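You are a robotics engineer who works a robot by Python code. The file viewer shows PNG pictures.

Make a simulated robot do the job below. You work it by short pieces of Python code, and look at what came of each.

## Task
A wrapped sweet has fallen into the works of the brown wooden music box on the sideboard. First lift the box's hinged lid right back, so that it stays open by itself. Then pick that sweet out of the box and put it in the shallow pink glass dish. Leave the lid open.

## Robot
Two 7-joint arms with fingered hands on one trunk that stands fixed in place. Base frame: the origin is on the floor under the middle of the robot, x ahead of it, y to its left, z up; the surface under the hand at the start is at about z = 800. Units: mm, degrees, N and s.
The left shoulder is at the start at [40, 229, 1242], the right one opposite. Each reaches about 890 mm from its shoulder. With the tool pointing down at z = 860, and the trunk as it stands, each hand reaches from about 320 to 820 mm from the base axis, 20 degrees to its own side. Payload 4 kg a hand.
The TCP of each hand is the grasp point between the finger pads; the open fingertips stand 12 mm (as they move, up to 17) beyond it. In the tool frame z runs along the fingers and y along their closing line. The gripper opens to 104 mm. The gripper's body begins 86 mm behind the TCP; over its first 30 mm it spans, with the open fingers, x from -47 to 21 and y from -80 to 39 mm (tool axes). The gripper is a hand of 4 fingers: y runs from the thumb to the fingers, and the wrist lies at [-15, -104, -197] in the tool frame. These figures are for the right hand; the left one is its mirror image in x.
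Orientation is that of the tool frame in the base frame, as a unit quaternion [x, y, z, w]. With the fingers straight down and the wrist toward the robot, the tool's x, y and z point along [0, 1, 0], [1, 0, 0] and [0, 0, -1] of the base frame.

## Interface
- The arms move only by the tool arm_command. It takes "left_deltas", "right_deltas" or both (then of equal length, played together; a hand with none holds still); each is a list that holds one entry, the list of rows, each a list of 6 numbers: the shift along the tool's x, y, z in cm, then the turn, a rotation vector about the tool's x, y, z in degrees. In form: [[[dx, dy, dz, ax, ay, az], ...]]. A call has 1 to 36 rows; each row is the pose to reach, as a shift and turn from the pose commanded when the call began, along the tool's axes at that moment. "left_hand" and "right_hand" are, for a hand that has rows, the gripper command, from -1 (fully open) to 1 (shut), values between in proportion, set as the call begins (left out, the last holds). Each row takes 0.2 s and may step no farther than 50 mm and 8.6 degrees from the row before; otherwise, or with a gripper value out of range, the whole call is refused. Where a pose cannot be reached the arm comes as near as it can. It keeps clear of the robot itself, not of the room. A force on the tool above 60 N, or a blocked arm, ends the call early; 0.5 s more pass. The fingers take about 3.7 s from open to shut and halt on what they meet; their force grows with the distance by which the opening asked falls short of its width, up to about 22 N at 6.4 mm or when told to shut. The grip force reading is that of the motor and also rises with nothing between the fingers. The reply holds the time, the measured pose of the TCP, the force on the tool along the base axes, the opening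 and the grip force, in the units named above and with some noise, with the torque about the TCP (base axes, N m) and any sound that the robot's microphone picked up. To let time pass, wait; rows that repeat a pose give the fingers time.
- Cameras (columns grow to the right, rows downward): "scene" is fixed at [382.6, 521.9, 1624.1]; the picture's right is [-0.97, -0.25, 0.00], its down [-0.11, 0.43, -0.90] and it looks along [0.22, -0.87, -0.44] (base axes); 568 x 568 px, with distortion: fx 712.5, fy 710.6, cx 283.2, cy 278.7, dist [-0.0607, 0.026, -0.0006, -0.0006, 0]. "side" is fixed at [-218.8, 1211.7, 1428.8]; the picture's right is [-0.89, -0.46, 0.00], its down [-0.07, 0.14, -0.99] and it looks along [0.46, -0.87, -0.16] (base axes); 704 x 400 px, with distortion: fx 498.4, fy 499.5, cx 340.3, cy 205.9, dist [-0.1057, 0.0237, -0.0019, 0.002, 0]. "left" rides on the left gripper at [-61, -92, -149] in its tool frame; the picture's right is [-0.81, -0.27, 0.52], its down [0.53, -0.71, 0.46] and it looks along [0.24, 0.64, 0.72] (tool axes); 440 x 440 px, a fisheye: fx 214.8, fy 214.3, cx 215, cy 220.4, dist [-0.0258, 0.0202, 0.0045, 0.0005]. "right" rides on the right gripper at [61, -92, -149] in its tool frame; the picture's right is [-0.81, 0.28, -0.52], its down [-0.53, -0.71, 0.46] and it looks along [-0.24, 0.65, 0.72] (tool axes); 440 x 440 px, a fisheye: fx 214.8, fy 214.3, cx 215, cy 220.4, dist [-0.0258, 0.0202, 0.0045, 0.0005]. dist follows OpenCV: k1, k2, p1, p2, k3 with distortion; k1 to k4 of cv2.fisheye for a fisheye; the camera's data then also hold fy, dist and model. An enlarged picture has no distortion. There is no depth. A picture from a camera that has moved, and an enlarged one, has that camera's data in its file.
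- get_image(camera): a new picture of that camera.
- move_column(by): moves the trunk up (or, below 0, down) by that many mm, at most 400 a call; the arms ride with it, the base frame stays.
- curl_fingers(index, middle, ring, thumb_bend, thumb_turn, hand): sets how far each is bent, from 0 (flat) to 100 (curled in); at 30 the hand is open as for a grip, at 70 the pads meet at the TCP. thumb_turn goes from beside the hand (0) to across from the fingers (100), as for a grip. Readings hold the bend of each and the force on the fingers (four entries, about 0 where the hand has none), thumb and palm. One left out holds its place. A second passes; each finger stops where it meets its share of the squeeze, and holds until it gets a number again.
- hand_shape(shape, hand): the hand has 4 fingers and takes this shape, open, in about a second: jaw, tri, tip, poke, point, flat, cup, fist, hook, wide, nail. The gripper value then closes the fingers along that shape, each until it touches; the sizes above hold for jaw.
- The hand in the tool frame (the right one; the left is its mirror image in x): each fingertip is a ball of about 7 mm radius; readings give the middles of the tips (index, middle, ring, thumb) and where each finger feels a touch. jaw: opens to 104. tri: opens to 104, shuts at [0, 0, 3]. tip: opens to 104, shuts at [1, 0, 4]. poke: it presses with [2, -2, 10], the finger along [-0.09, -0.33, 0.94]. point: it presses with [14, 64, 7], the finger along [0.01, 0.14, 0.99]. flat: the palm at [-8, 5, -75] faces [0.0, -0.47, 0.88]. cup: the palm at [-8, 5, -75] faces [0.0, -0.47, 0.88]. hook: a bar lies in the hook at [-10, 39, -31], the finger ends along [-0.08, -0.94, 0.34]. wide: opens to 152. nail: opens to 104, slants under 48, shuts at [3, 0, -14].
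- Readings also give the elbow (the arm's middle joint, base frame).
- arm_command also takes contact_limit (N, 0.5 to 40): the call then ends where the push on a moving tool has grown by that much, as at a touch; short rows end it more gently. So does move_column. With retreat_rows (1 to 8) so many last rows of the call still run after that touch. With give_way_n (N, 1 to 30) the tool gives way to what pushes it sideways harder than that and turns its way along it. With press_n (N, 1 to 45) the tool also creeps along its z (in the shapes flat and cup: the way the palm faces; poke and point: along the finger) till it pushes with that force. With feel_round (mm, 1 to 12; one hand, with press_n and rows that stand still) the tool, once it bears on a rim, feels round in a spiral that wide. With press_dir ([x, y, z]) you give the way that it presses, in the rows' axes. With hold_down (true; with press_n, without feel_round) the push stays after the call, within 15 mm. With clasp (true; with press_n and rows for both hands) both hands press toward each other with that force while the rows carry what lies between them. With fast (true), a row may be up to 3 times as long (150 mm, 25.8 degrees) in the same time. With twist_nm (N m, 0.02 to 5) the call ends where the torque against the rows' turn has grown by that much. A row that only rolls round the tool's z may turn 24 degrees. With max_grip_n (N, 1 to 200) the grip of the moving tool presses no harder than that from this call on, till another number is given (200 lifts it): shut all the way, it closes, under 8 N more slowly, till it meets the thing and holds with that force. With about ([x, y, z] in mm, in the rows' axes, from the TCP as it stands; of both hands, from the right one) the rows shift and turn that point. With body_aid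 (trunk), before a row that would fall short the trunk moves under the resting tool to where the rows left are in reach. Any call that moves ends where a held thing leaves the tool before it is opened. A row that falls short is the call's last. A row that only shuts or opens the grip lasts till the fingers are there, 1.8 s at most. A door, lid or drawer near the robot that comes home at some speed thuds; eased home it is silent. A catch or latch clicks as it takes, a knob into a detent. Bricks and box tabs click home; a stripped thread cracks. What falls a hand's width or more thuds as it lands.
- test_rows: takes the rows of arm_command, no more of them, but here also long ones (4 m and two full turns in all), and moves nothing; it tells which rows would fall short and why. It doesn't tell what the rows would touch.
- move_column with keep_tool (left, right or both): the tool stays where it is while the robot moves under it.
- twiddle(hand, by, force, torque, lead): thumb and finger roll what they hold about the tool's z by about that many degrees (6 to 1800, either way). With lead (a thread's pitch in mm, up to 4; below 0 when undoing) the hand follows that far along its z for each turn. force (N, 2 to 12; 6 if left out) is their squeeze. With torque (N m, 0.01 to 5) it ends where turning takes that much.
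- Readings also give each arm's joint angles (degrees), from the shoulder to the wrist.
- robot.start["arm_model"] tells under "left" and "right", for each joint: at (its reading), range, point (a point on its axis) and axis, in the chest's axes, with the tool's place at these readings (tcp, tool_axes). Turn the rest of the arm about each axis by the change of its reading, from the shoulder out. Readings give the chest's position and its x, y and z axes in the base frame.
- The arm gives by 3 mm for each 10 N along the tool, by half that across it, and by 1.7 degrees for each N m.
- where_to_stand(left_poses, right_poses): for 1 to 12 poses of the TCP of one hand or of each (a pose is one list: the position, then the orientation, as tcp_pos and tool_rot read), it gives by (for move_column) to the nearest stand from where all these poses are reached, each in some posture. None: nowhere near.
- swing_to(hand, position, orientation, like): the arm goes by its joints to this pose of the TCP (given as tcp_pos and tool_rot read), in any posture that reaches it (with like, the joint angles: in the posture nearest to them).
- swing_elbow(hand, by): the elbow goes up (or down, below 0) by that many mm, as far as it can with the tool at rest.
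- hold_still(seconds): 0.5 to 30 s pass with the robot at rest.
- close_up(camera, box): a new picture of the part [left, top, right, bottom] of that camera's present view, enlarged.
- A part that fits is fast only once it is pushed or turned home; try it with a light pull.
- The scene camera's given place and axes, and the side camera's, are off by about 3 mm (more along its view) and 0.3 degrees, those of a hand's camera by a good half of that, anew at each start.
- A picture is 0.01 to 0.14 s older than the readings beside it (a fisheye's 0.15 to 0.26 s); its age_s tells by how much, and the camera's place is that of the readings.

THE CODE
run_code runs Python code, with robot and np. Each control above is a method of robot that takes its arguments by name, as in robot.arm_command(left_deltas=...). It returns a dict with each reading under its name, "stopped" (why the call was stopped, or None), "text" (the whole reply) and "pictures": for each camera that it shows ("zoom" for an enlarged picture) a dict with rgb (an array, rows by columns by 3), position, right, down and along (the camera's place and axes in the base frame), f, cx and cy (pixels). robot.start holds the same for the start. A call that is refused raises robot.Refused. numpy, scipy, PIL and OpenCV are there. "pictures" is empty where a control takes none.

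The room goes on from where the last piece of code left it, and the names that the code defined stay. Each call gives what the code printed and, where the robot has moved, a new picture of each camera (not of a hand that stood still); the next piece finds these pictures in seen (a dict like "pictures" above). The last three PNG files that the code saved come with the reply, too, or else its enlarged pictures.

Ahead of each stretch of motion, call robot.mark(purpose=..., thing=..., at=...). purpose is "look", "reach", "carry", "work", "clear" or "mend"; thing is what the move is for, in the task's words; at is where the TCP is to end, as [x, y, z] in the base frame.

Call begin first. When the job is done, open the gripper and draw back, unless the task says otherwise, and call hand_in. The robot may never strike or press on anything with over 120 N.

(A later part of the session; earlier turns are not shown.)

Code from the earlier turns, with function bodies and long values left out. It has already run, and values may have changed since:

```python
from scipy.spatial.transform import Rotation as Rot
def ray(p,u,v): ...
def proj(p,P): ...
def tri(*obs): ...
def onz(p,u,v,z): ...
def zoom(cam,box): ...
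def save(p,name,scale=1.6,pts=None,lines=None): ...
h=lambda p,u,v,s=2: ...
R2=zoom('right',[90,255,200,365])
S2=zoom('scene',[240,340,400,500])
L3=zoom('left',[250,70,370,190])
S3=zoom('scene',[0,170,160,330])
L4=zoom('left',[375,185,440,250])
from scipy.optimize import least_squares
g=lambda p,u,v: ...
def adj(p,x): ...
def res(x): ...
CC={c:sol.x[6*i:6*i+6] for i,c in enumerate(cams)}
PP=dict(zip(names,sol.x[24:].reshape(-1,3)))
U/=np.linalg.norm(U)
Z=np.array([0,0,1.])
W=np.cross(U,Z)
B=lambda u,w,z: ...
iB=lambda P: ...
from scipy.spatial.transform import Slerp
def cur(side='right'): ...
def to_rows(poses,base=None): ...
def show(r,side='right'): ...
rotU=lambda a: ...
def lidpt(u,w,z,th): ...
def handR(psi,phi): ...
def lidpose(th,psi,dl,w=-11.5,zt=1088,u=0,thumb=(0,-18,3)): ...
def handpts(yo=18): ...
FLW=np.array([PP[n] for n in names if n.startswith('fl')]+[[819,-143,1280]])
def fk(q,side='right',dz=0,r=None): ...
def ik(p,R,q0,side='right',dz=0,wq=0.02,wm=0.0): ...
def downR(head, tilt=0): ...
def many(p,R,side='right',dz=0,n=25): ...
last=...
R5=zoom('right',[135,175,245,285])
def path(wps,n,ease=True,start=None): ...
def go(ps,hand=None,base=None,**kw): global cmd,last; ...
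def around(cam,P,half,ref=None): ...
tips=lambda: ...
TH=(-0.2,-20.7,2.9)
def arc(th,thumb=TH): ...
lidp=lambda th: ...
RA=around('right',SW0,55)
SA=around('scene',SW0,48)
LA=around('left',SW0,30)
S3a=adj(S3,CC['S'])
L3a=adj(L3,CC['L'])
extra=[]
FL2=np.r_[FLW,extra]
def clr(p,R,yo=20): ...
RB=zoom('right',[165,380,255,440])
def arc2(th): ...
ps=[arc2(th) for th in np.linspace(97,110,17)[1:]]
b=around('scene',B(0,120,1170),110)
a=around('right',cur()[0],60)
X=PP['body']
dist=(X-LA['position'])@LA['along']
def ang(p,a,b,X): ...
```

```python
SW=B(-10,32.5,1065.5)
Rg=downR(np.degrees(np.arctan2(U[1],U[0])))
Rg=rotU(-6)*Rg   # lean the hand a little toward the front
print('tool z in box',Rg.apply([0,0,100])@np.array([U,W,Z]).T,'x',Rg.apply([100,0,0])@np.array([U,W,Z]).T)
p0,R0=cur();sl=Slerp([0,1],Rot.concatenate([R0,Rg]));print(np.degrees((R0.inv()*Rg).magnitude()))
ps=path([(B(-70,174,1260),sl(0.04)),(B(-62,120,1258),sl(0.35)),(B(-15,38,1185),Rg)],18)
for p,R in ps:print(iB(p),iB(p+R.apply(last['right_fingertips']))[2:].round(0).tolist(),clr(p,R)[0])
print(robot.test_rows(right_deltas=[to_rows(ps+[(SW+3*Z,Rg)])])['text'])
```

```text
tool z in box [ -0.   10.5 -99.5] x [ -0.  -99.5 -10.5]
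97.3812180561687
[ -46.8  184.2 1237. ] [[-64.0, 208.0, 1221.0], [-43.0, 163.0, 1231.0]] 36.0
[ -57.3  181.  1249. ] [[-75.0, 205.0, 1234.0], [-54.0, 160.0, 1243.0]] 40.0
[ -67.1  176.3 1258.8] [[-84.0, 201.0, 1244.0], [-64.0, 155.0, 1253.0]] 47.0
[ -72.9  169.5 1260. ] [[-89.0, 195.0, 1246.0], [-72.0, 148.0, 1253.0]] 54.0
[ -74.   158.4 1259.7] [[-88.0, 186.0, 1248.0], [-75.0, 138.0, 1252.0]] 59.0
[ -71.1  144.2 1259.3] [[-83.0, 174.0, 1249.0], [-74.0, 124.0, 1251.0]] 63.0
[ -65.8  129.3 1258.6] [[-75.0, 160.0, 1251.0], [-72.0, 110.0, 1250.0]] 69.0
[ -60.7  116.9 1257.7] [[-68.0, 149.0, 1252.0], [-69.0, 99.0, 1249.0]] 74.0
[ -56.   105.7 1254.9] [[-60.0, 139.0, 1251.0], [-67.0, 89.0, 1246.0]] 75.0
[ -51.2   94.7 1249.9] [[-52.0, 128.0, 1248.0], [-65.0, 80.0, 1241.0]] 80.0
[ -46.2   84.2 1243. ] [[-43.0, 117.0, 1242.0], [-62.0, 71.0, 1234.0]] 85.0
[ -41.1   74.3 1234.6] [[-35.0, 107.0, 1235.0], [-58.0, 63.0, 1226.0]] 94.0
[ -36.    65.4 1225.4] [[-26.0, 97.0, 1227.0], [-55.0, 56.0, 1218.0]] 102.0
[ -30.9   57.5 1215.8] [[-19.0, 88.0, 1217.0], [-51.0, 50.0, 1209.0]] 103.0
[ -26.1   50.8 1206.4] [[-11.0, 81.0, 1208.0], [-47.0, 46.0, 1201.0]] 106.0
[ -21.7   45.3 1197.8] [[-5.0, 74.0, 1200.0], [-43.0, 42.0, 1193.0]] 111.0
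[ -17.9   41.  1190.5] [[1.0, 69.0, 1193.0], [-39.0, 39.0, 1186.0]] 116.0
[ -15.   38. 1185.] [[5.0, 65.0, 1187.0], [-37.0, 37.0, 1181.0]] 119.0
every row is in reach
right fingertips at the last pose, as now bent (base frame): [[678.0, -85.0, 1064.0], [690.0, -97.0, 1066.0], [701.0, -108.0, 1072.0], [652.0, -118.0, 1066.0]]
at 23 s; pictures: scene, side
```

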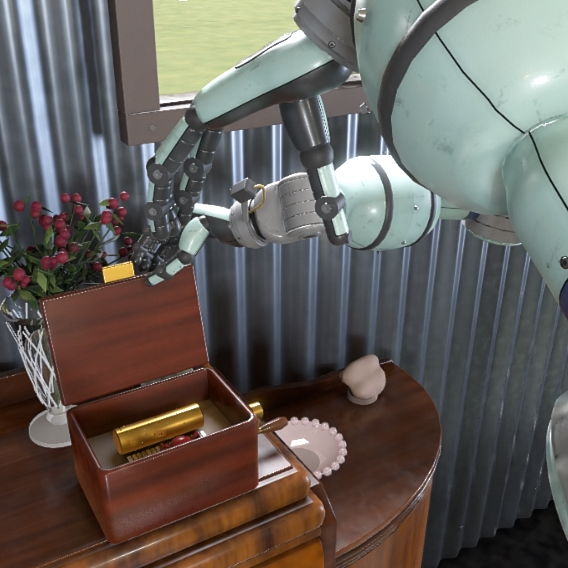

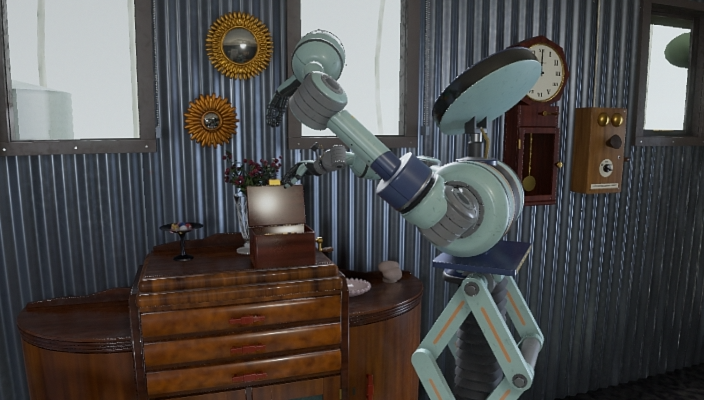

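```python
ps=path([(B(-70,174,1260),sl(0.04)),(B(-62,120,1258),sl(0.35)),(B(-12,28,1160),Rg)],21)
robot.mark(purpose='reach',thing='wrapped sweet',at=(SW+3*Z).tolist())
go(ps,hand=-1)
last=robot.hand_shape(shape='tip',hand='right');show(last)
b=around('scene',B(0,60,1150),125);save(b,'b.png',1.5,pts=np.r_[lidp(105.5),tips()])
a=around('right',SW,50);save(a,'a.png',2,pts=np.r_[[SW,PP['neckL'],PP['neckR'],PP['wingLtop'],PP['wingRtop'],PP['combBL'],PP['combBR']],tips()])
d=around('side',cur()[0]+[0,0,20],80);save(d,'d.png',1.6,pts=tips())
```

```text
stopped None t 27.9
  right_tcp_pos [663.4, -101.1, 1161.1]
  right_tool_rot [0.383, 0.922, -0.02, 0.047]
  right_ft_force [0.9, 0.5, 0.3]
  right_moment [0.0, 0.0, -0.01]
  right_width 102.9
  right_grip_force 0.0
  right_shape jaw
  right_bend [31.0, 30.0, 30.0, 33.0, 98.0]
  right_finger forces [0.0, 0.1, 0.1, 0.1, 0.0, 0.1]
  right_fingertips [[6.3, 56.8, 3.4], [-10.7, 59.0, 5.0], [-27.6, 58.9, 1.0], [0.0, -58.4, 2.7]]
  right_joint angles [102.1, 32.3, -88.8, 80.7, 90.1, -62.1, 3.8]
  right_elbow [339.7, -386.9, 1305.3]
  right joints allow a turn about the tool's z of [140.0, -60.0]
  trunk travel left (down, up) [-446.0, 61.0]
  chest position [17.3, -0.3, 1245.8]
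  box frame [ -11.1   27.5 1161.1]
  err [0.3 1.  1.1] 0.15
  tips box [[45.7, 21.6, 1157.0], [47.9, 38.7, 1157.2], [47.8, 55.1, 1162.9], [-69.5, 27.8, 1158.5]]
stopped None t 28.8
  right_tcp_pos [663.6, -100.8, 1161.7]
  right_tool_rot [0.383, 0.922, -0.019, 0.047]
  right_ft_force [0.7, -0.4, -0.5]
  right_moment [0.0, 0.0, 0.0]
  right_width 104.0
  right_grip_force 0.1
  right_shape tip
  right_bend [30.0, 90.0, 93.0, 30.0, 97.0]
  right_finger forces [0.1, 0.0, 0.0, 0.0, 0.0, 0.0]
  right_fingertips [[0.1, 57.7, 1.2], [-9.2, -3.2, -42.2], [-24.9, -7.4, -53.7], [0.0, -58.4, 2.7]]
  right_joint angles [102.1, 32.2, -88.7, 80.7, 90.1, -62.1, 3.9]
  right_elbow [339.7, -386.9, 1305.3]
  trunk travel left (down, up) [-446.0, 61.0]
  chest position [17.4, -0.3, 1245.8]
  box frame [ -10.7   27.5 1161.7]
at 29 s; pictures: scene, right, side, b.png, a.png, d.png
```

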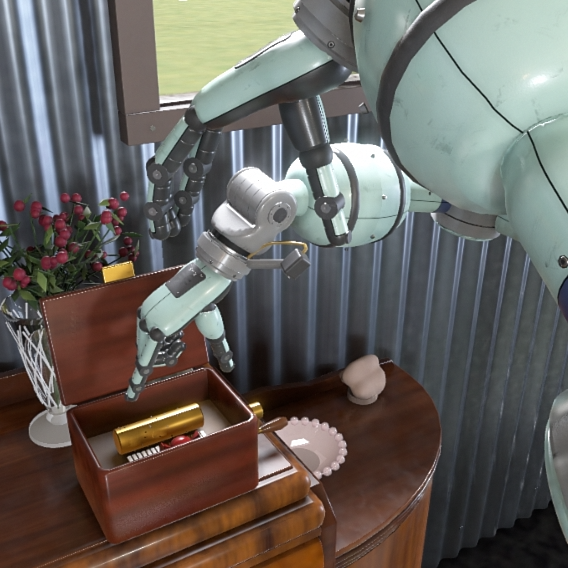

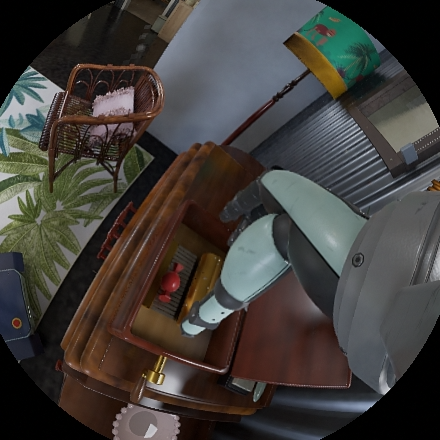

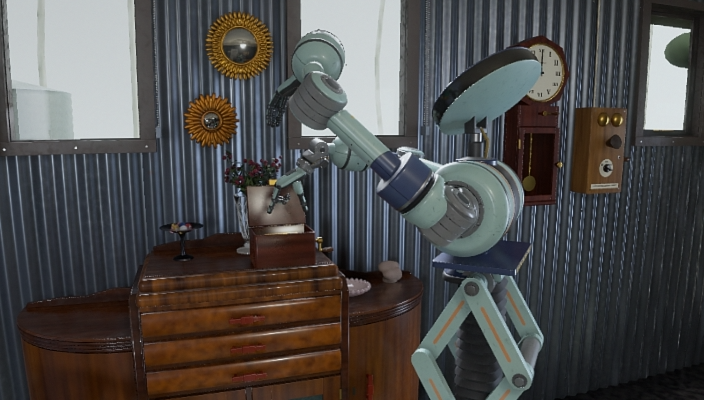

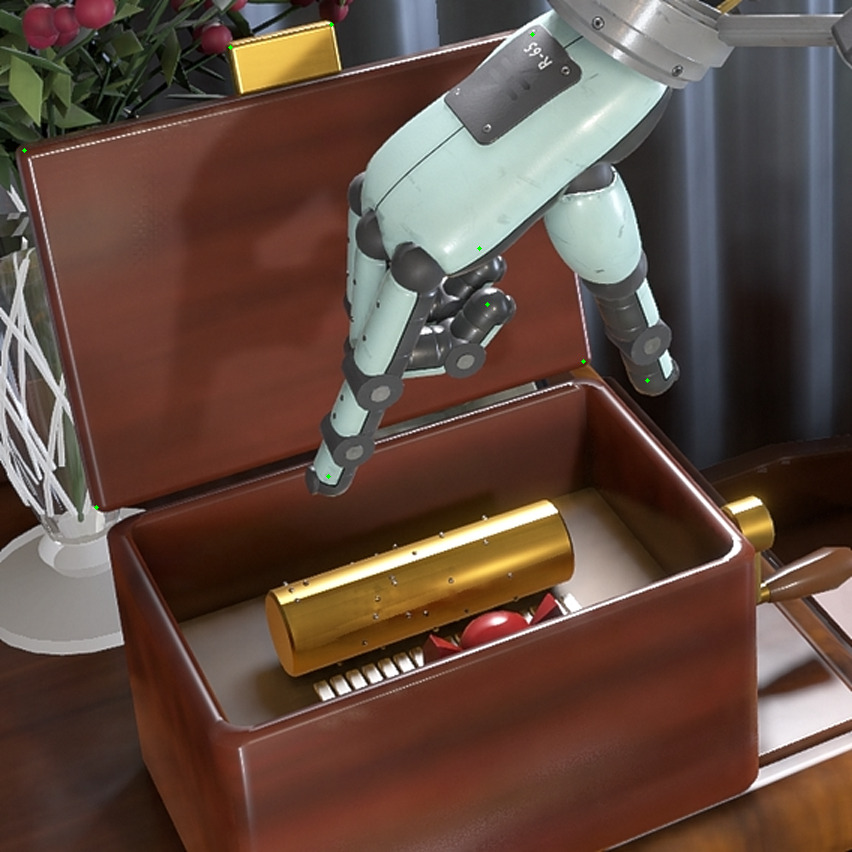

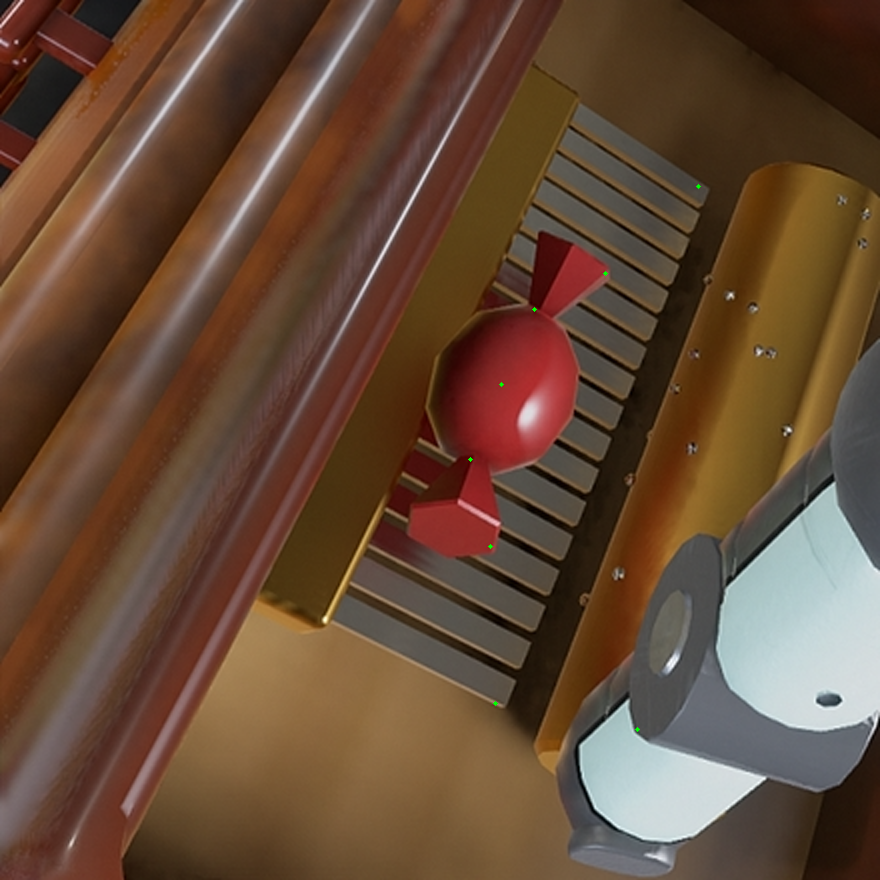

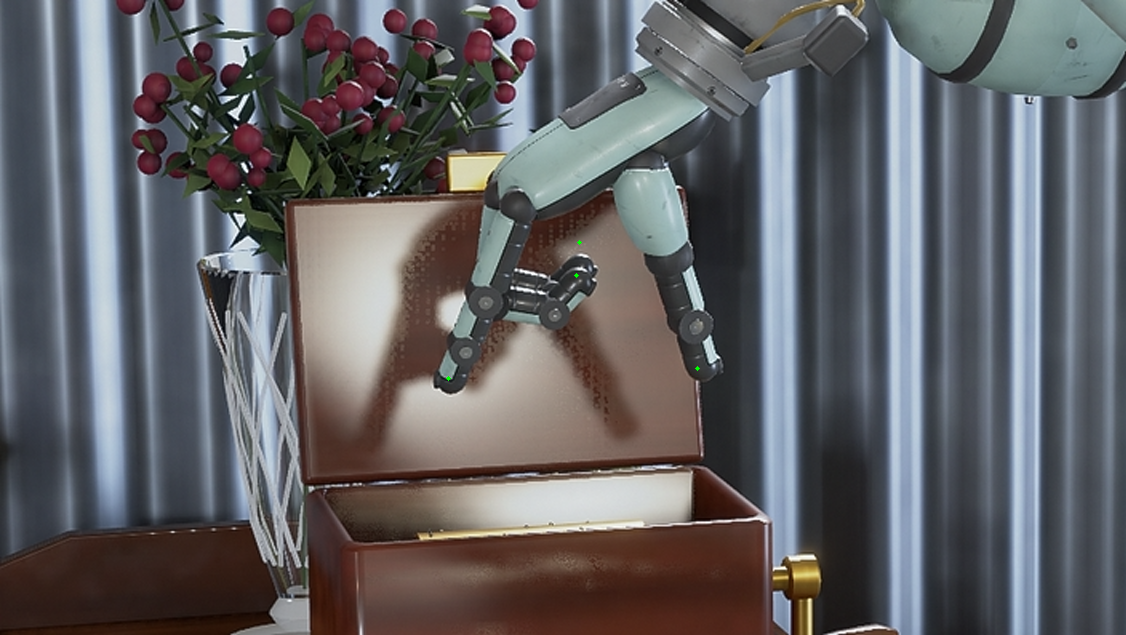

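```python
print(iB(tri(h(a,455,528),h(LA,487,468))[0]),iB(tri(h(a,503,388),h(LA,362,465),h(RA,391,765))[0]),iB(tri(h(a,503,388),g(SA,407,392))[0]))
SW=B(-10,32.7,1065.5)
pg=SW-Rg.apply([0,0,3])
ps=path([(pg-Rg.apply([0,0,24]),Rg)],9)
go(ps,hand=-0.23)
a=around('right',SW,50);save(a,'a.png',2,pts=np.r_[[SW,PP['neckL'],PP['neckR'],PP['wingLtop'],PP['wingRtop'],PP['combBL'],PP['combBR']],tips(),tips()[[0,3]]+Rg.apply([0,0,24])])
b=around('scene',SW+[0,0,25],60);save(b,'b.png',1.5,pts=np.r_[[SW],tips()])
```

```text
[ -33.    35.6 1063.8] [ -10.7   31.4 1066.7] [  -9.6   34.1 1065.4]
stopped None t 31.1
  right_tcp_pos [665.0, -103.5, 1090.5]
  right_tool_rot [0.384, 0.922, -0.022, 0.048]
  right_ft_force [-0.2, -0.2, 0.0]
  right_moment [-0.03, 0.0, -0.05]
  right_width 65.9
  right_grip_force 0.0
  right_shape tip
  right_bend [45.0, 93.0, 95.0, 45.0, 100.0]
  right_finger forces [0.0, 0.1, 0.0, 0.0, 0.0, 0.0]
  right_fingertips [[0.1, 39.2, 3.8], [-9.1, -4.2, -46.8], [-24.5, -6.7, -55.5], [-0.3, -39.7, 3.0]]
  right_joint angles [97.0, 33.3, -92.2, 82.9, 85.6, -55.7, 5.6]
  right_elbow [342.5, -392.1, 1273.5]
  right joints allow a turn about the tool's z of [140.0, -60.0]
  trunk travel left (down, up) [-446.0, 61.0]
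  chest position [17.1, 0.1, 1244.6]
  box frame [ -11.6   30.4 1090.5]
  err [-0.8 -1.5 -1.9] 0.25
  tips box [[27.6, 30.8, 1086.6], [-15.6, 34.5, 1138.0], [-18.1, 48.9, 1148.3], [-51.3, 30.9, 1087.7]]
at 31 s; pictures: scene, right, side, a.png, b.png
```

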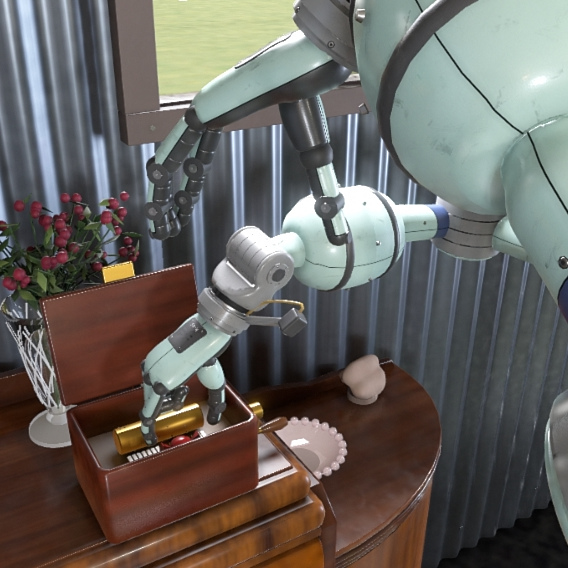

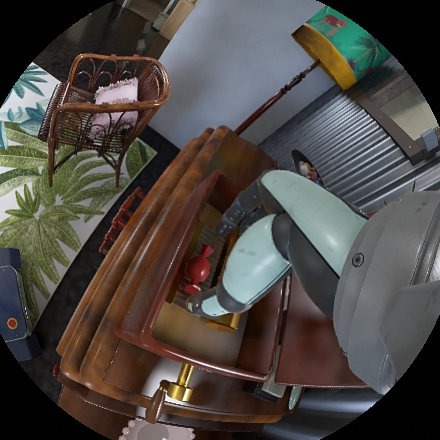

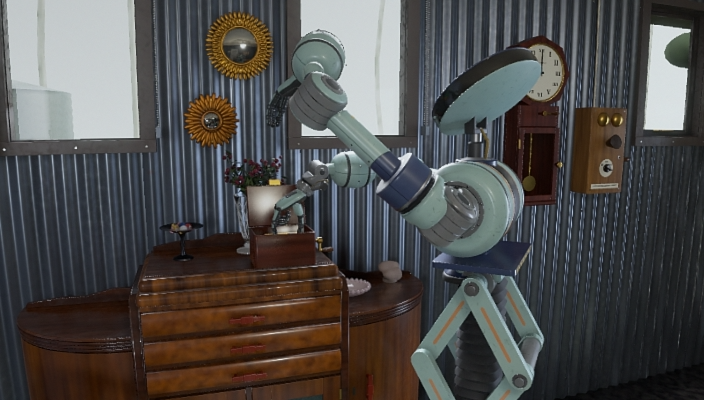

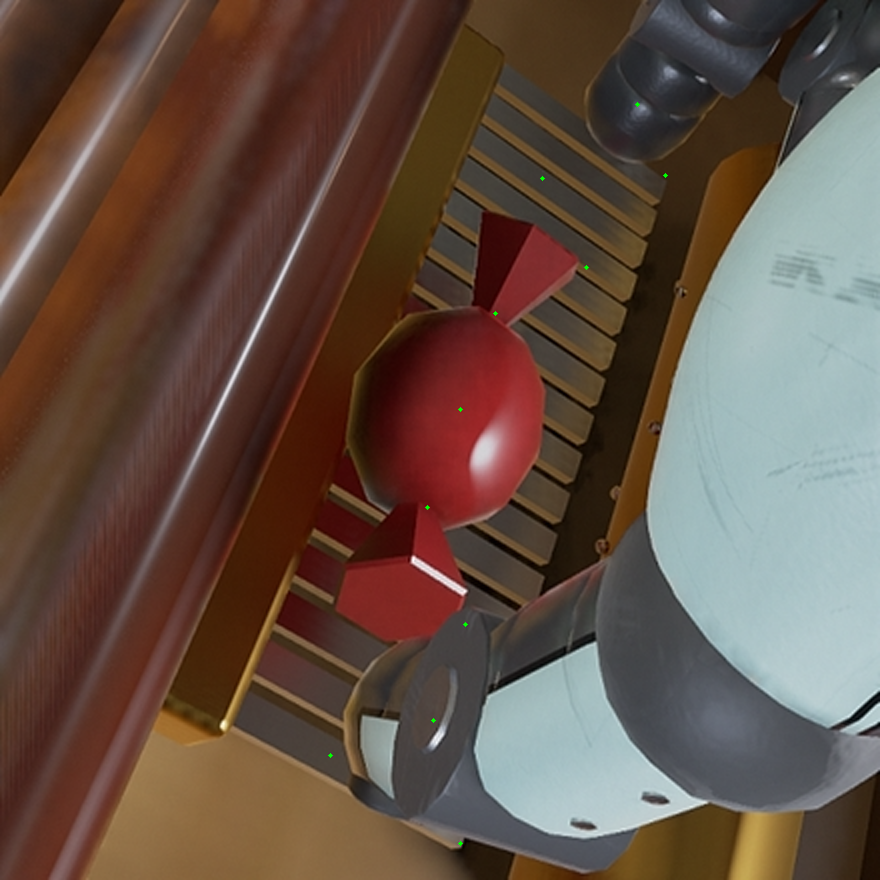

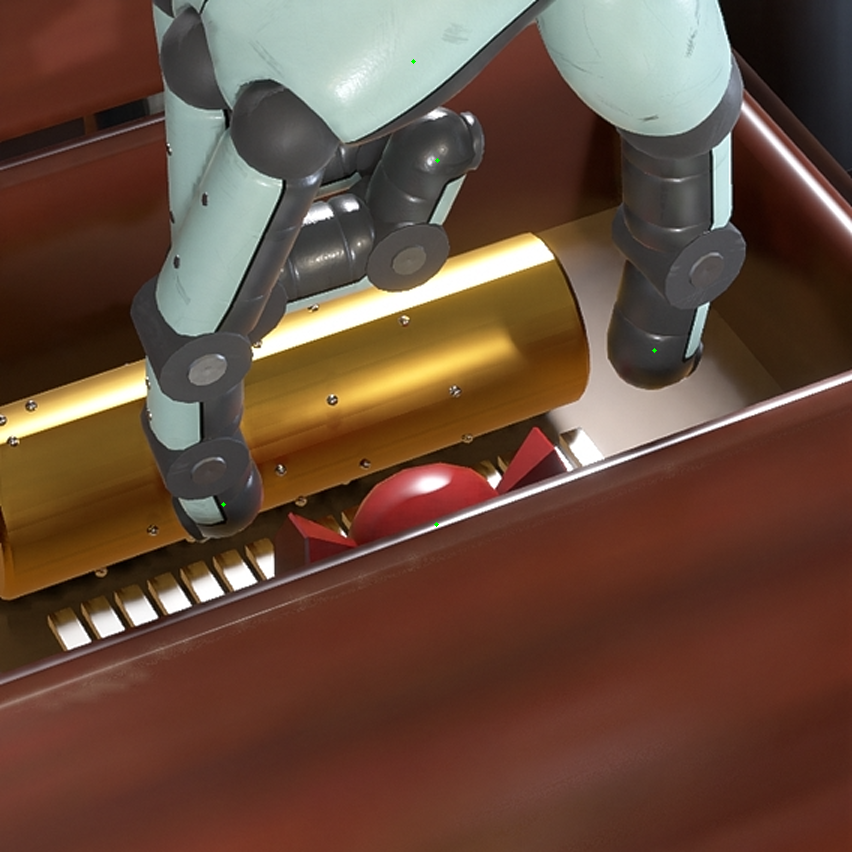

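```python
for n,o in dict(body=[h(a,446,418),g(b,425,517),h(RA,391,765),h(LA,362,465)],neckL=[h(a,488,322),g(b,355,546),h(RA,333,722),h(LA,296,454)],neckR=[h(a,414,516),g(b,498,494),h(RA,453,797),h(LA,430,468)],wl=[h(a,579,261),g(b,291,512),h(RA,304,628),h(LA,251,415)],wr=[h(a,467,593),g(b,536,426),h(RA,518,761),h(LA,496,439)],endR=[h(a,400,598),h(LA,487,468)]).items():
    print(n,iB(tri(*o[:2])[0]),tri(*o[:2])[1],iB(tri(*o)[0]),tri(*o)[1])
for z in(1063,1064,1065,1066):print(z,iB(onz(*h(a,446,418),z)),iB(onz(*h(a,400,598),z)),iB(onz(*h(a,525,248),z)))
print('index',iB(tri(h(a,640,108),g(b,224,500))[0]),'thumb',iB(tri(h(a,428,722),g(b,652,346))[0]))
```

```text
body [ -10.    33.6 1064.7] [2.0, 2.0] [ -10.2   31.8 1065.7] [1.7, 2.8, 1.4, 0.6]
neckL [   3.6   33.5 1064.8] [1.2, 1.2] [   3.4   32.1 1065.7] [1.1, 1.7, 1.4, 0.5]
neckR [ -23.1   33.6 1064.8] [1.5, 1.5] [ -23.3   32.6 1065.5] [1.2, 1.9, 1.0, 0.4]
wl [  13.1   38.1 1073. ] [0.8, 0.8] [  13.1   38.  1072.8] [0.6, 1.0, 0.7, 0.7]
wr [ -32.1   38.1 1073.4] [0.7, 0.7] [ -33.8   38.5 1072.6] [1.7, 2.0, 2.1, 1.2]
endR [ -33.6   34.1 1065.4] [0.1, 0.1] [ -33.6   34.1 1065.4] [0.1, 0.1]
1063 [ -10.6   32.5 1063. ] [ -32.6   35.1 1063. ] [  16.3   34.4 1063. ]
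1064 [ -11.2   32.  1064. ] [ -33.    34.6 1064. ] [  15.6   33.9 1064. ]
1065 [ -11.7   31.6 1065. ] [ -33.4   34.1 1065. ] [  14.9   33.5 1065. ]
1066 [ -12.2   31.1 1066. ] [ -33.9   33.7 1066. ] [  14.2   33.  1066. ]
index [  27.1   31.2 1086.8] thumb [ -51.4   30.8 1088.1]
at 31 s; pictures: none, as the robot has not moved
```

```python
SW=B(-10,33,1064.8)
pg=SW-Rg.apply([0,0,3.6])
robot.mark(purpose='reach',thing='wrapped sweet',at=pg.tolist())
go(path([(pg,Rg)],6),contact_limit=4)
if last['stopped'] is None and np.linalg.norm(cur()[0]-pg)<2.5:
    last=robot.arm_command(right_deltas=[[[0]*6]],right_hand=1,max_grip_n=4);show(last)
a=around('right',SW,50);save(a,'a.png',2,pts=np.r_[[SW],tips()])
b=around('scene',SW+[0,0,25],60);save(b,'b.png',1.5)
```

```text
stopped None t 32.7
  right_tcp_pos [667.7, -104.0, 1068.2]
  right_tool_rot [0.384, 0.922, -0.022, 0.048]
  right_ft_force [0.3, -0.4, -0.8]
  right_moment [0.01, 0.03, -0.02]
  right_width 65.9
  right_grip_force 0.0
  right_shape tip
  right_bend [45.0, 93.0, 95.0, 45.0, 100.0]
  right_finger forces [0.1, 0.0, 0.0, 0.0, 0.1, 0.0]
  right_fingertips [[0.1, 39.2, 3.8], [-9.1, -4.2, -46.8], [-24.5, -6.7, -55.5], [-0.3, -39.7, 3.0]]
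  right_joint angles [94.8, 33.1, -92.5, 82.5, 84.1, -53.9, 5.5]
  right_elbow [343.7, -390.8, 1263.2]
  right joints allow a turn about the tool's z of [140.0, -60.0]
  trunk travel left (down, up) [-446.0, 61.0]
  chest position [17.0, 0.0, 1244.6]
  box frame [ -10.1   32.6 1068.2]
  err [-0.  -0.  -0.2] 0.25
  tips box [[29.1, 33.0, 1064.3], [-14.1, 36.7, 1115.7], [-16.6, 51.1, 1126.0], [-49.8, 33.1, 1065.4]]
stopped None t 34.8
  right_tcp_pos [667.9, -104.0, 1068.4]
  right_tool_rot [0.384, 0.922, -0.022, 0.048]
  right_ft_force [0.2, -0.3, 0.2]
  right_mean force [0.09, 0.1, 0.1]
  right_moment [-0.01, -0.01, 0.01]
  right_width 33.9
  right_grip_force 4.0
  right_shape tip
  right_bend [58.0, 96.0, 98.0, 55.0, 100.0]
  right_finger forces [3.9, 0.0, 0.1, 0.1, 4.0, 0.1]
  right_fingertips [[0.2, 20.2, 3.6], [-9.3, -3.5, -50.7], [-24.5, -6.9, -59.4], [-0.1, -28.1, 2.5]]
  right_touch [[0.6, 17.5, 5.3], None, None, [0.4, -22.3, 4.2]]
  right_joint angles [94.8, 33.1, -92.5, 82.5, 84.1, -53.9, 5.5]
  right_elbow [343.7, -390.8, 1263.2]
  right joints allow a turn about the tool's z of [140.0, -60.0]
  trunk travel left (down, up) [-446.0, 61.0]
  chest position [17.1, 0.1, 1244.6]
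  box frame [  -9.9   32.8 1068.4]
at 35 s; pictures: scene, right, side, a.png, b.png
```

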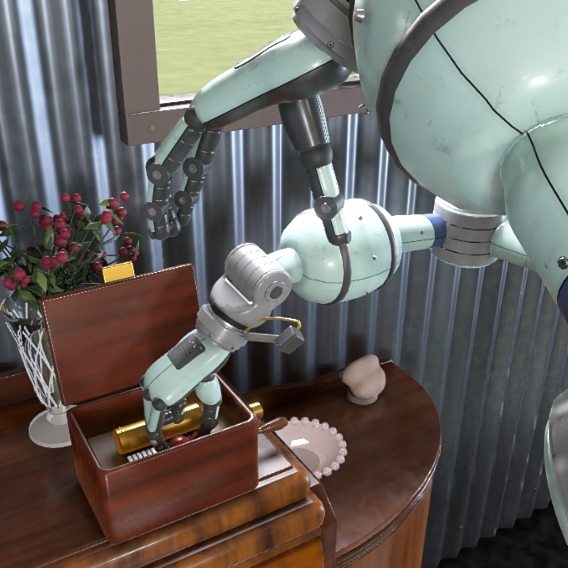

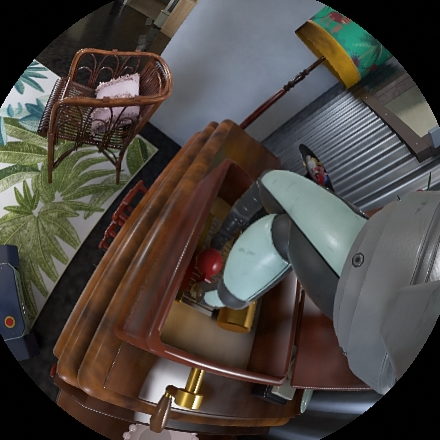

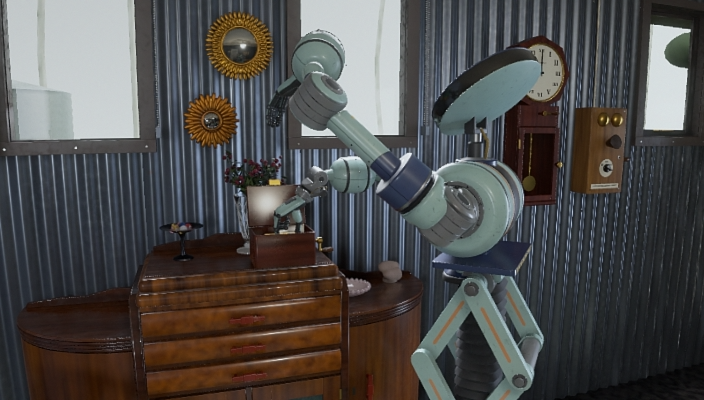

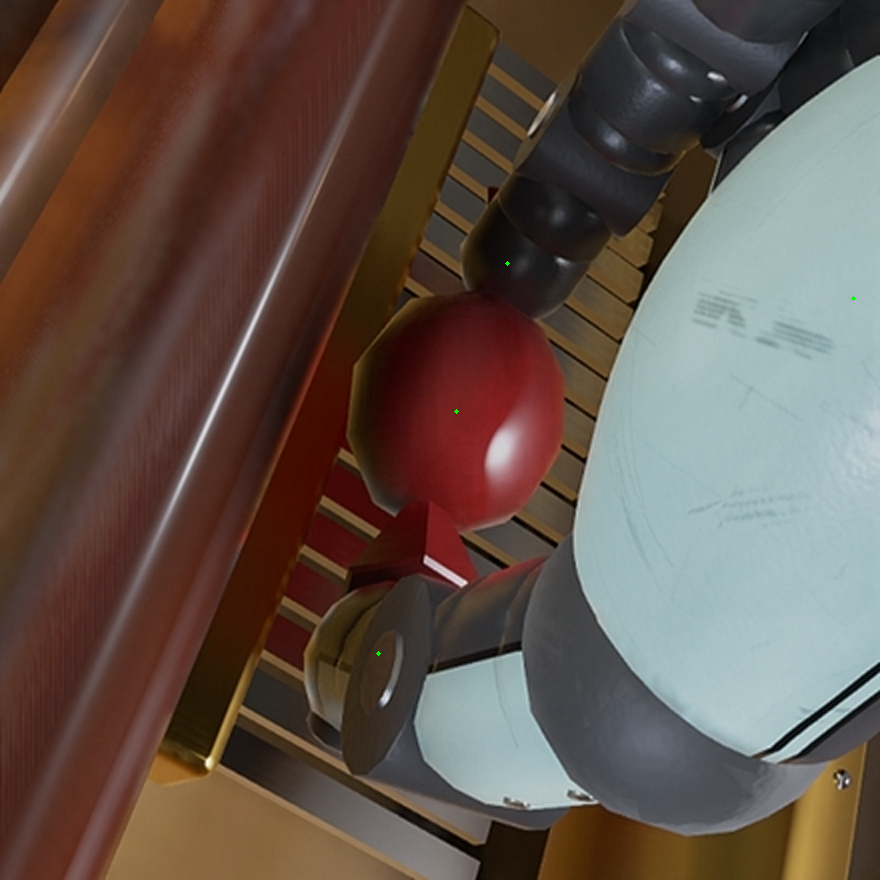

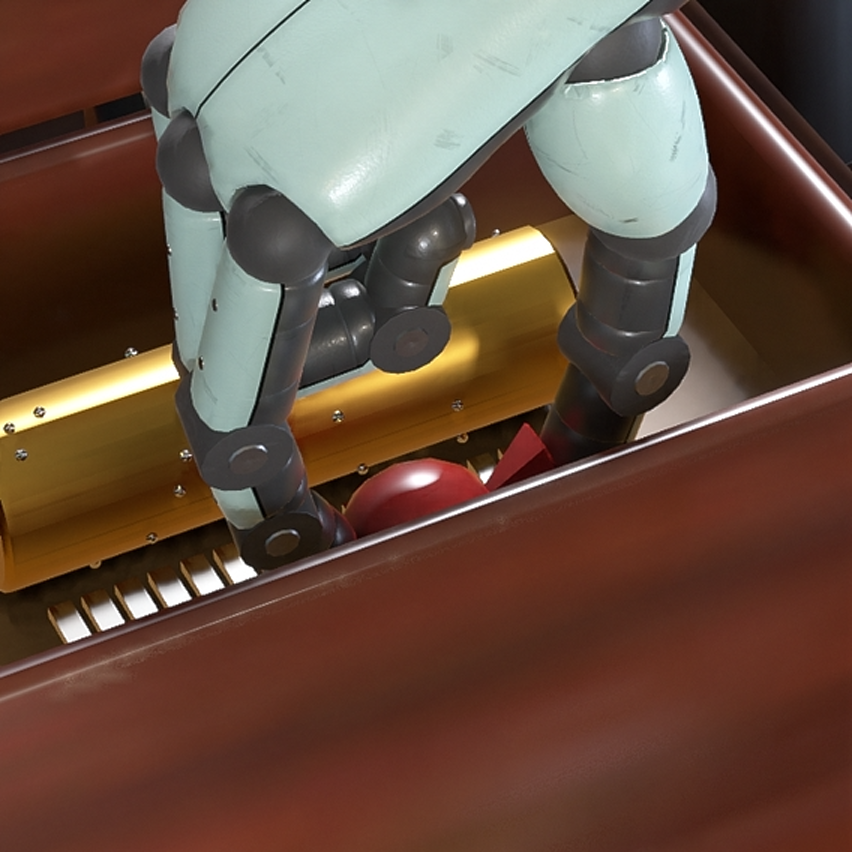

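```python
DISH=np.array([588.8,-407.4,804.5])
robot.mark(purpose='carry',thing='wrapped sweet',at=(DISH+[0,0,17]).tolist())
go(path([(B(-10,35,1112),Rg)],7))
a=around('right',cur()[0],50);save(a,'a.png',2,pts=tips())
d=around('side',cur()[0],45);save(d,'d.png',1.6,pts=tips())
R2a=adj(R2,CC['R']);L4a=adj(L4,CC['L']);S2a=adj(S2,CC['S'])
beadsR=[(442,138),(503,143),(550,177),(573,231),(565,295),(524,352),(461,387),(391,386),(336,348),(313,283),(329,215),(377,160)]
beadsL=[(333,338),(445,352),(541,398),(592,466),(573,537),(489,584),(369,595),(254,569),(230,355)]
beadsS=[(289,427),(400,438),(492,482),(541,550),(533,631),(463,696)]
def rs(x):
    return [np.linalg.norm(onz(*f(p,*q),x[2])[:2]-x[:2])-x[3] for f,p,Q in((h,R2a,beadsR),(h,L4a,beadsL),(g,S2a,beadsS)) for q in Q]
s=least_squares(rs,[589,-407,830,70]);print('rim',s.x,np.std(s.fun))
print('side panel',iB(tri(g(S2a,428,752),h(L4a,160,686),h(R2a,40,203))[0]),iB(onz(*h(R2a,300,183),800)))
print('ornament',iB(tri(g(S2a,650,195),h(R2a,718,535))[0]))
```

```text
stopped None t 36.5
  right_tcp_pos [667.7, -105.3, 1112.8]
  right_tool_rot [0.38, 0.924, -0.019, 0.046]
  right_ft_force [-0.7, -0.7, -0.3]
  right_moment [0.03, 0.0, -0.03]
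  right_width 32.8
  right_grip_force 3.8
  right_shape tip
  right_bend [58.0, 98.0, 100.0, 55.0, 100.0]
  right_finger forces [3.7, 0.0, 0.1, 0.0, 3.7, 0.1]
  right_fingertips [[-0.1, 22.3, 3.8], [-8.1, -3.5, -55.1], [-25.1, -6.1, -62.4], [-0.1, -28.1, 2.5]]
  right_touch [[-1.0, 17.4, 4.9], None, None, [0.0, -21.2, 5.9]]
  right_joint angles [98.5, 33.1, -91.1, 81.2, 88.5, -57.3, 3.0]
  right_elbow [342.3, -388.2, 1284.2]
  right joints allow a turn about the tool's z of [140.0, -60.0]
  trunk travel left (down, up) [-446.0, 61.0]
  chest position [17.0, 0.2, 1244.6]
  box frame [ -11.    33.5 1112.8]
  err [-1.7  0.3  0.8] 0.49
  tips box [[11.3, 33.9, 1109.0], [-14.4, 36.2, 1168.4], [-16.9, 52.4, 1177.4], [-39.1, 34.1, 1110.3]]
rim [ 590.3 -407.4  833.9   72.9] 0.5845459866262233
side panel [-202.7   14.4  934.3] [-204.7  129.3  800. ]
ornament [-485.7  295.2  846.8]
at 37 s; pictures: scene, right, side, a.png, d.png
```

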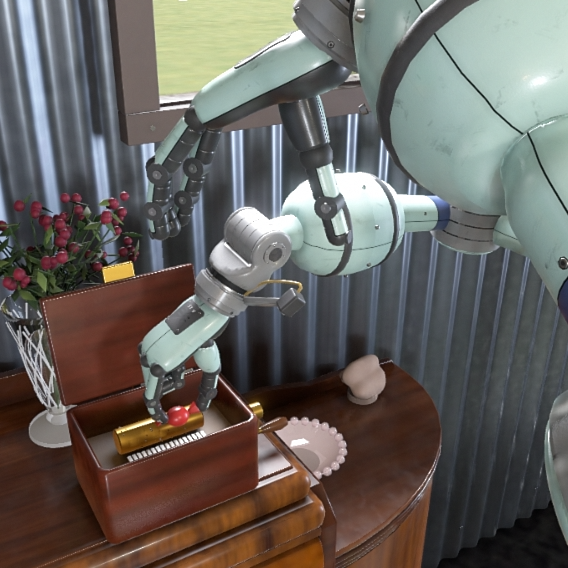

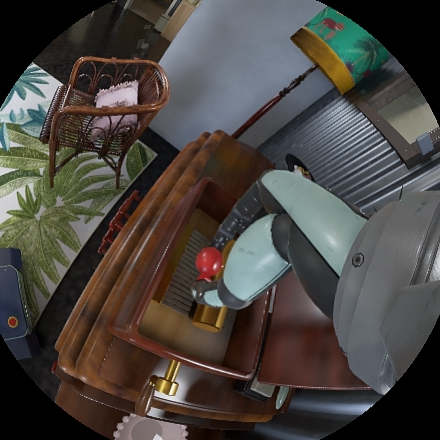

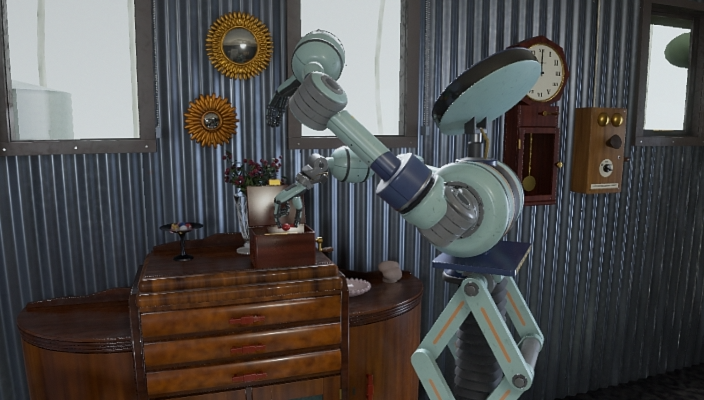

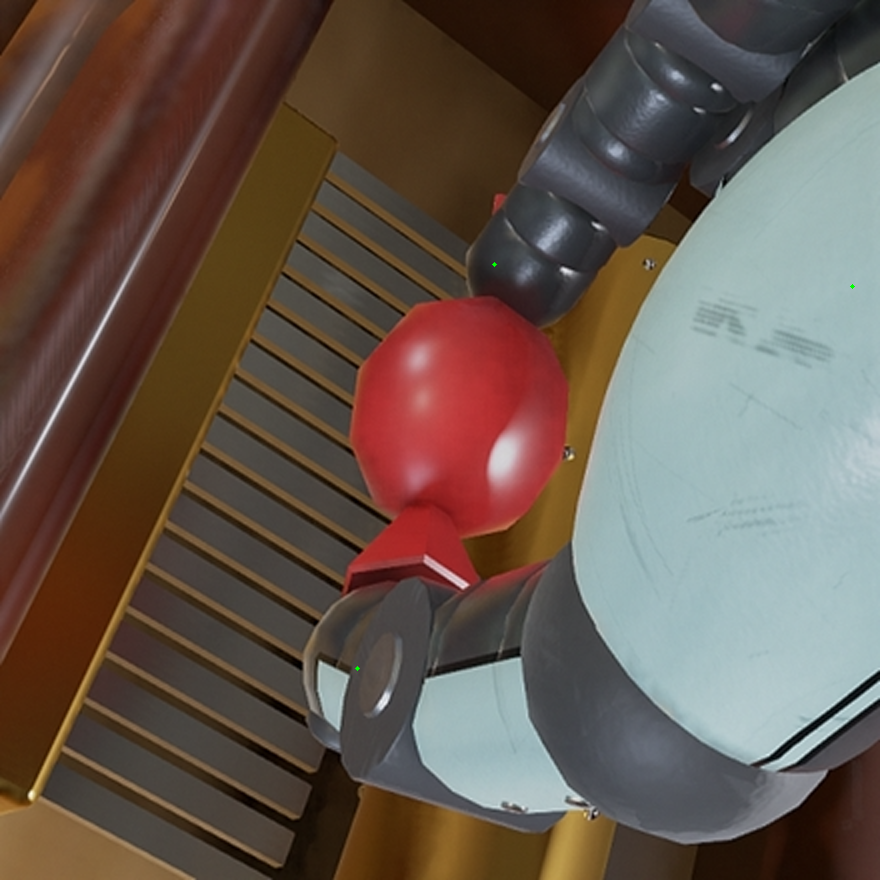

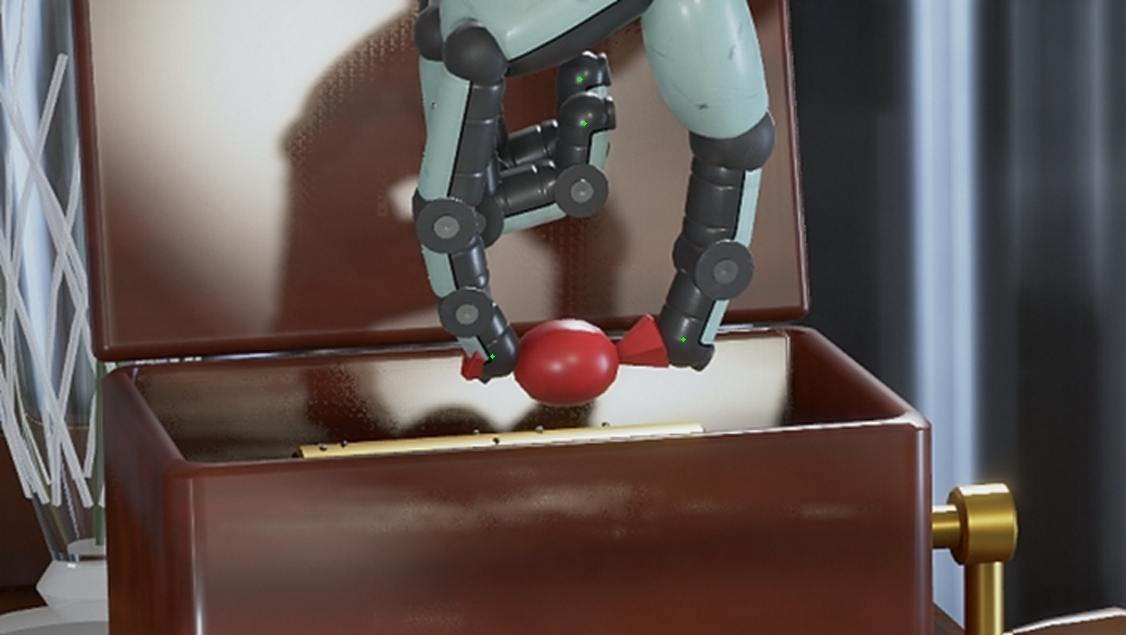

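```python
Rd=downR(30)
DC=np.array([588.0,-409.0,804.5])
ps=path([(B(-50,42,1142),Rg),(B(-170,80,1135),Slerp([0,1],Rot.concatenate([Rg,Rd]))(0.35)),(B(-275,160,1030),Slerp([0,1],Rot.concatenate([Rg,Rd]))(0.8)),(np.r_[DC[:2]-2,920],Rd),(np.r_[DC[:2],852],Rd)],26)
print(iB(np.array([p for p,_ in ps])).round(0).tolist())
robot.mark(purpose='carry',thing='wrapped sweet',at=(DC+[0,0,18]).tolist())
go(ps)
a=around('right',DC+[0,0,15],75);save(a,'a.png',2,pts=np.r_[[DISH],[[590.3+72.9*np.cos(t),-407.4+72.9*np.sin(t),833.9] for t in np.linspace(0,6.28,40)]])
b=around('scene',DC+[0,0,50],60);save(b,'b.png',1.5,pts=[DISH])
```

```text
[[-19.0, 35.0, 1121.0], [-28.0, 37.0, 1130.0], [-40.0, 40.0, 1139.0], [-55.0, 43.0, 1142.0], [-72.0, 47.0, 1142.0], [-92.0, 52.0, 1141.0], [-114.0, 58.0, 1140.0], [-136.0, 65.0, 1138.0], [-158.0, 73.0, 1136.0], [-176.0, 84.0, 1134.0], [-195.0, 97.0, 1126.0], [-214.0, 111.0, 1113.0], [-232.0, 124.0, 1096.0], [-249.0, 138.0, 1077.0], [-263.0, 149.0, 1056.0], [-273.0, 158.0, 1035.0], [-279.0, 165.0, 1016.0], [-283.0, 174.0, 994.0], [-285.0, 182.0, 971.0], [-285.0, 189.0, 948.0], [-285.0, 192.0, 927.0], [-284.0, 193.0, 908.0], [-284.0, 193.0, 891.0], [-283.0, 193.0, 875.0], [-282.0, 193.0, 862.0], [-282.0, 192.0, 852.0]]
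stopped None t 42.8
  right_tcp_pos [590.0, -408.5, 851.4]
  right_tool_rot [0.502, 0.865, 0.003, 0.002]
  right_ft_force [-0.2, 1.0, 0.3]
  right_moment [0.04, 0.01, 0.02]
  right_width 31.7
  right_grip_force 3.6
  right_shape tip
  right_bend [58.0, 98.0, 100.0, 55.0, 100.0]
  right_finger forces [3.8, 0.0, 0.0, 0.0, 3.8, 0.0]
  right_fingertips [[-0.1, 22.3, 3.8], [-8.1, -3.5, -55.1], [-25.1, -6.1, -62.4], [-0.1, -28.1, 2.5]]
  right_touch [[-0.7, 17.2, 5.6], None, None, [-0.2, -21.7, 5.1]]
  right_joint angles [72.1, 64.2, -96.8, 79.4, 102.1, -29.6, -24.8]
  right_elbow [208.2, -526.5, 1180.8]
  right joints allow a turn about the tool's z of [0.0, -60.0]
  trunk travel left (down, up) [-446.0, 61.0]
  chest position [18.0, 0.7, 1241.7]
  box frame [-280.   193.5  851.4]
  err [ 2.   0.5 -0.6] 0.49
  tips box [[-258.5, 199.4, 847.8], [-285.9, 200.3, 906.5], [-292.9, 216.0, 913.8], [-307.2, 186.2, 848.7]]
at 43 s; pictures: scene, right, side, a.png, b.png
```

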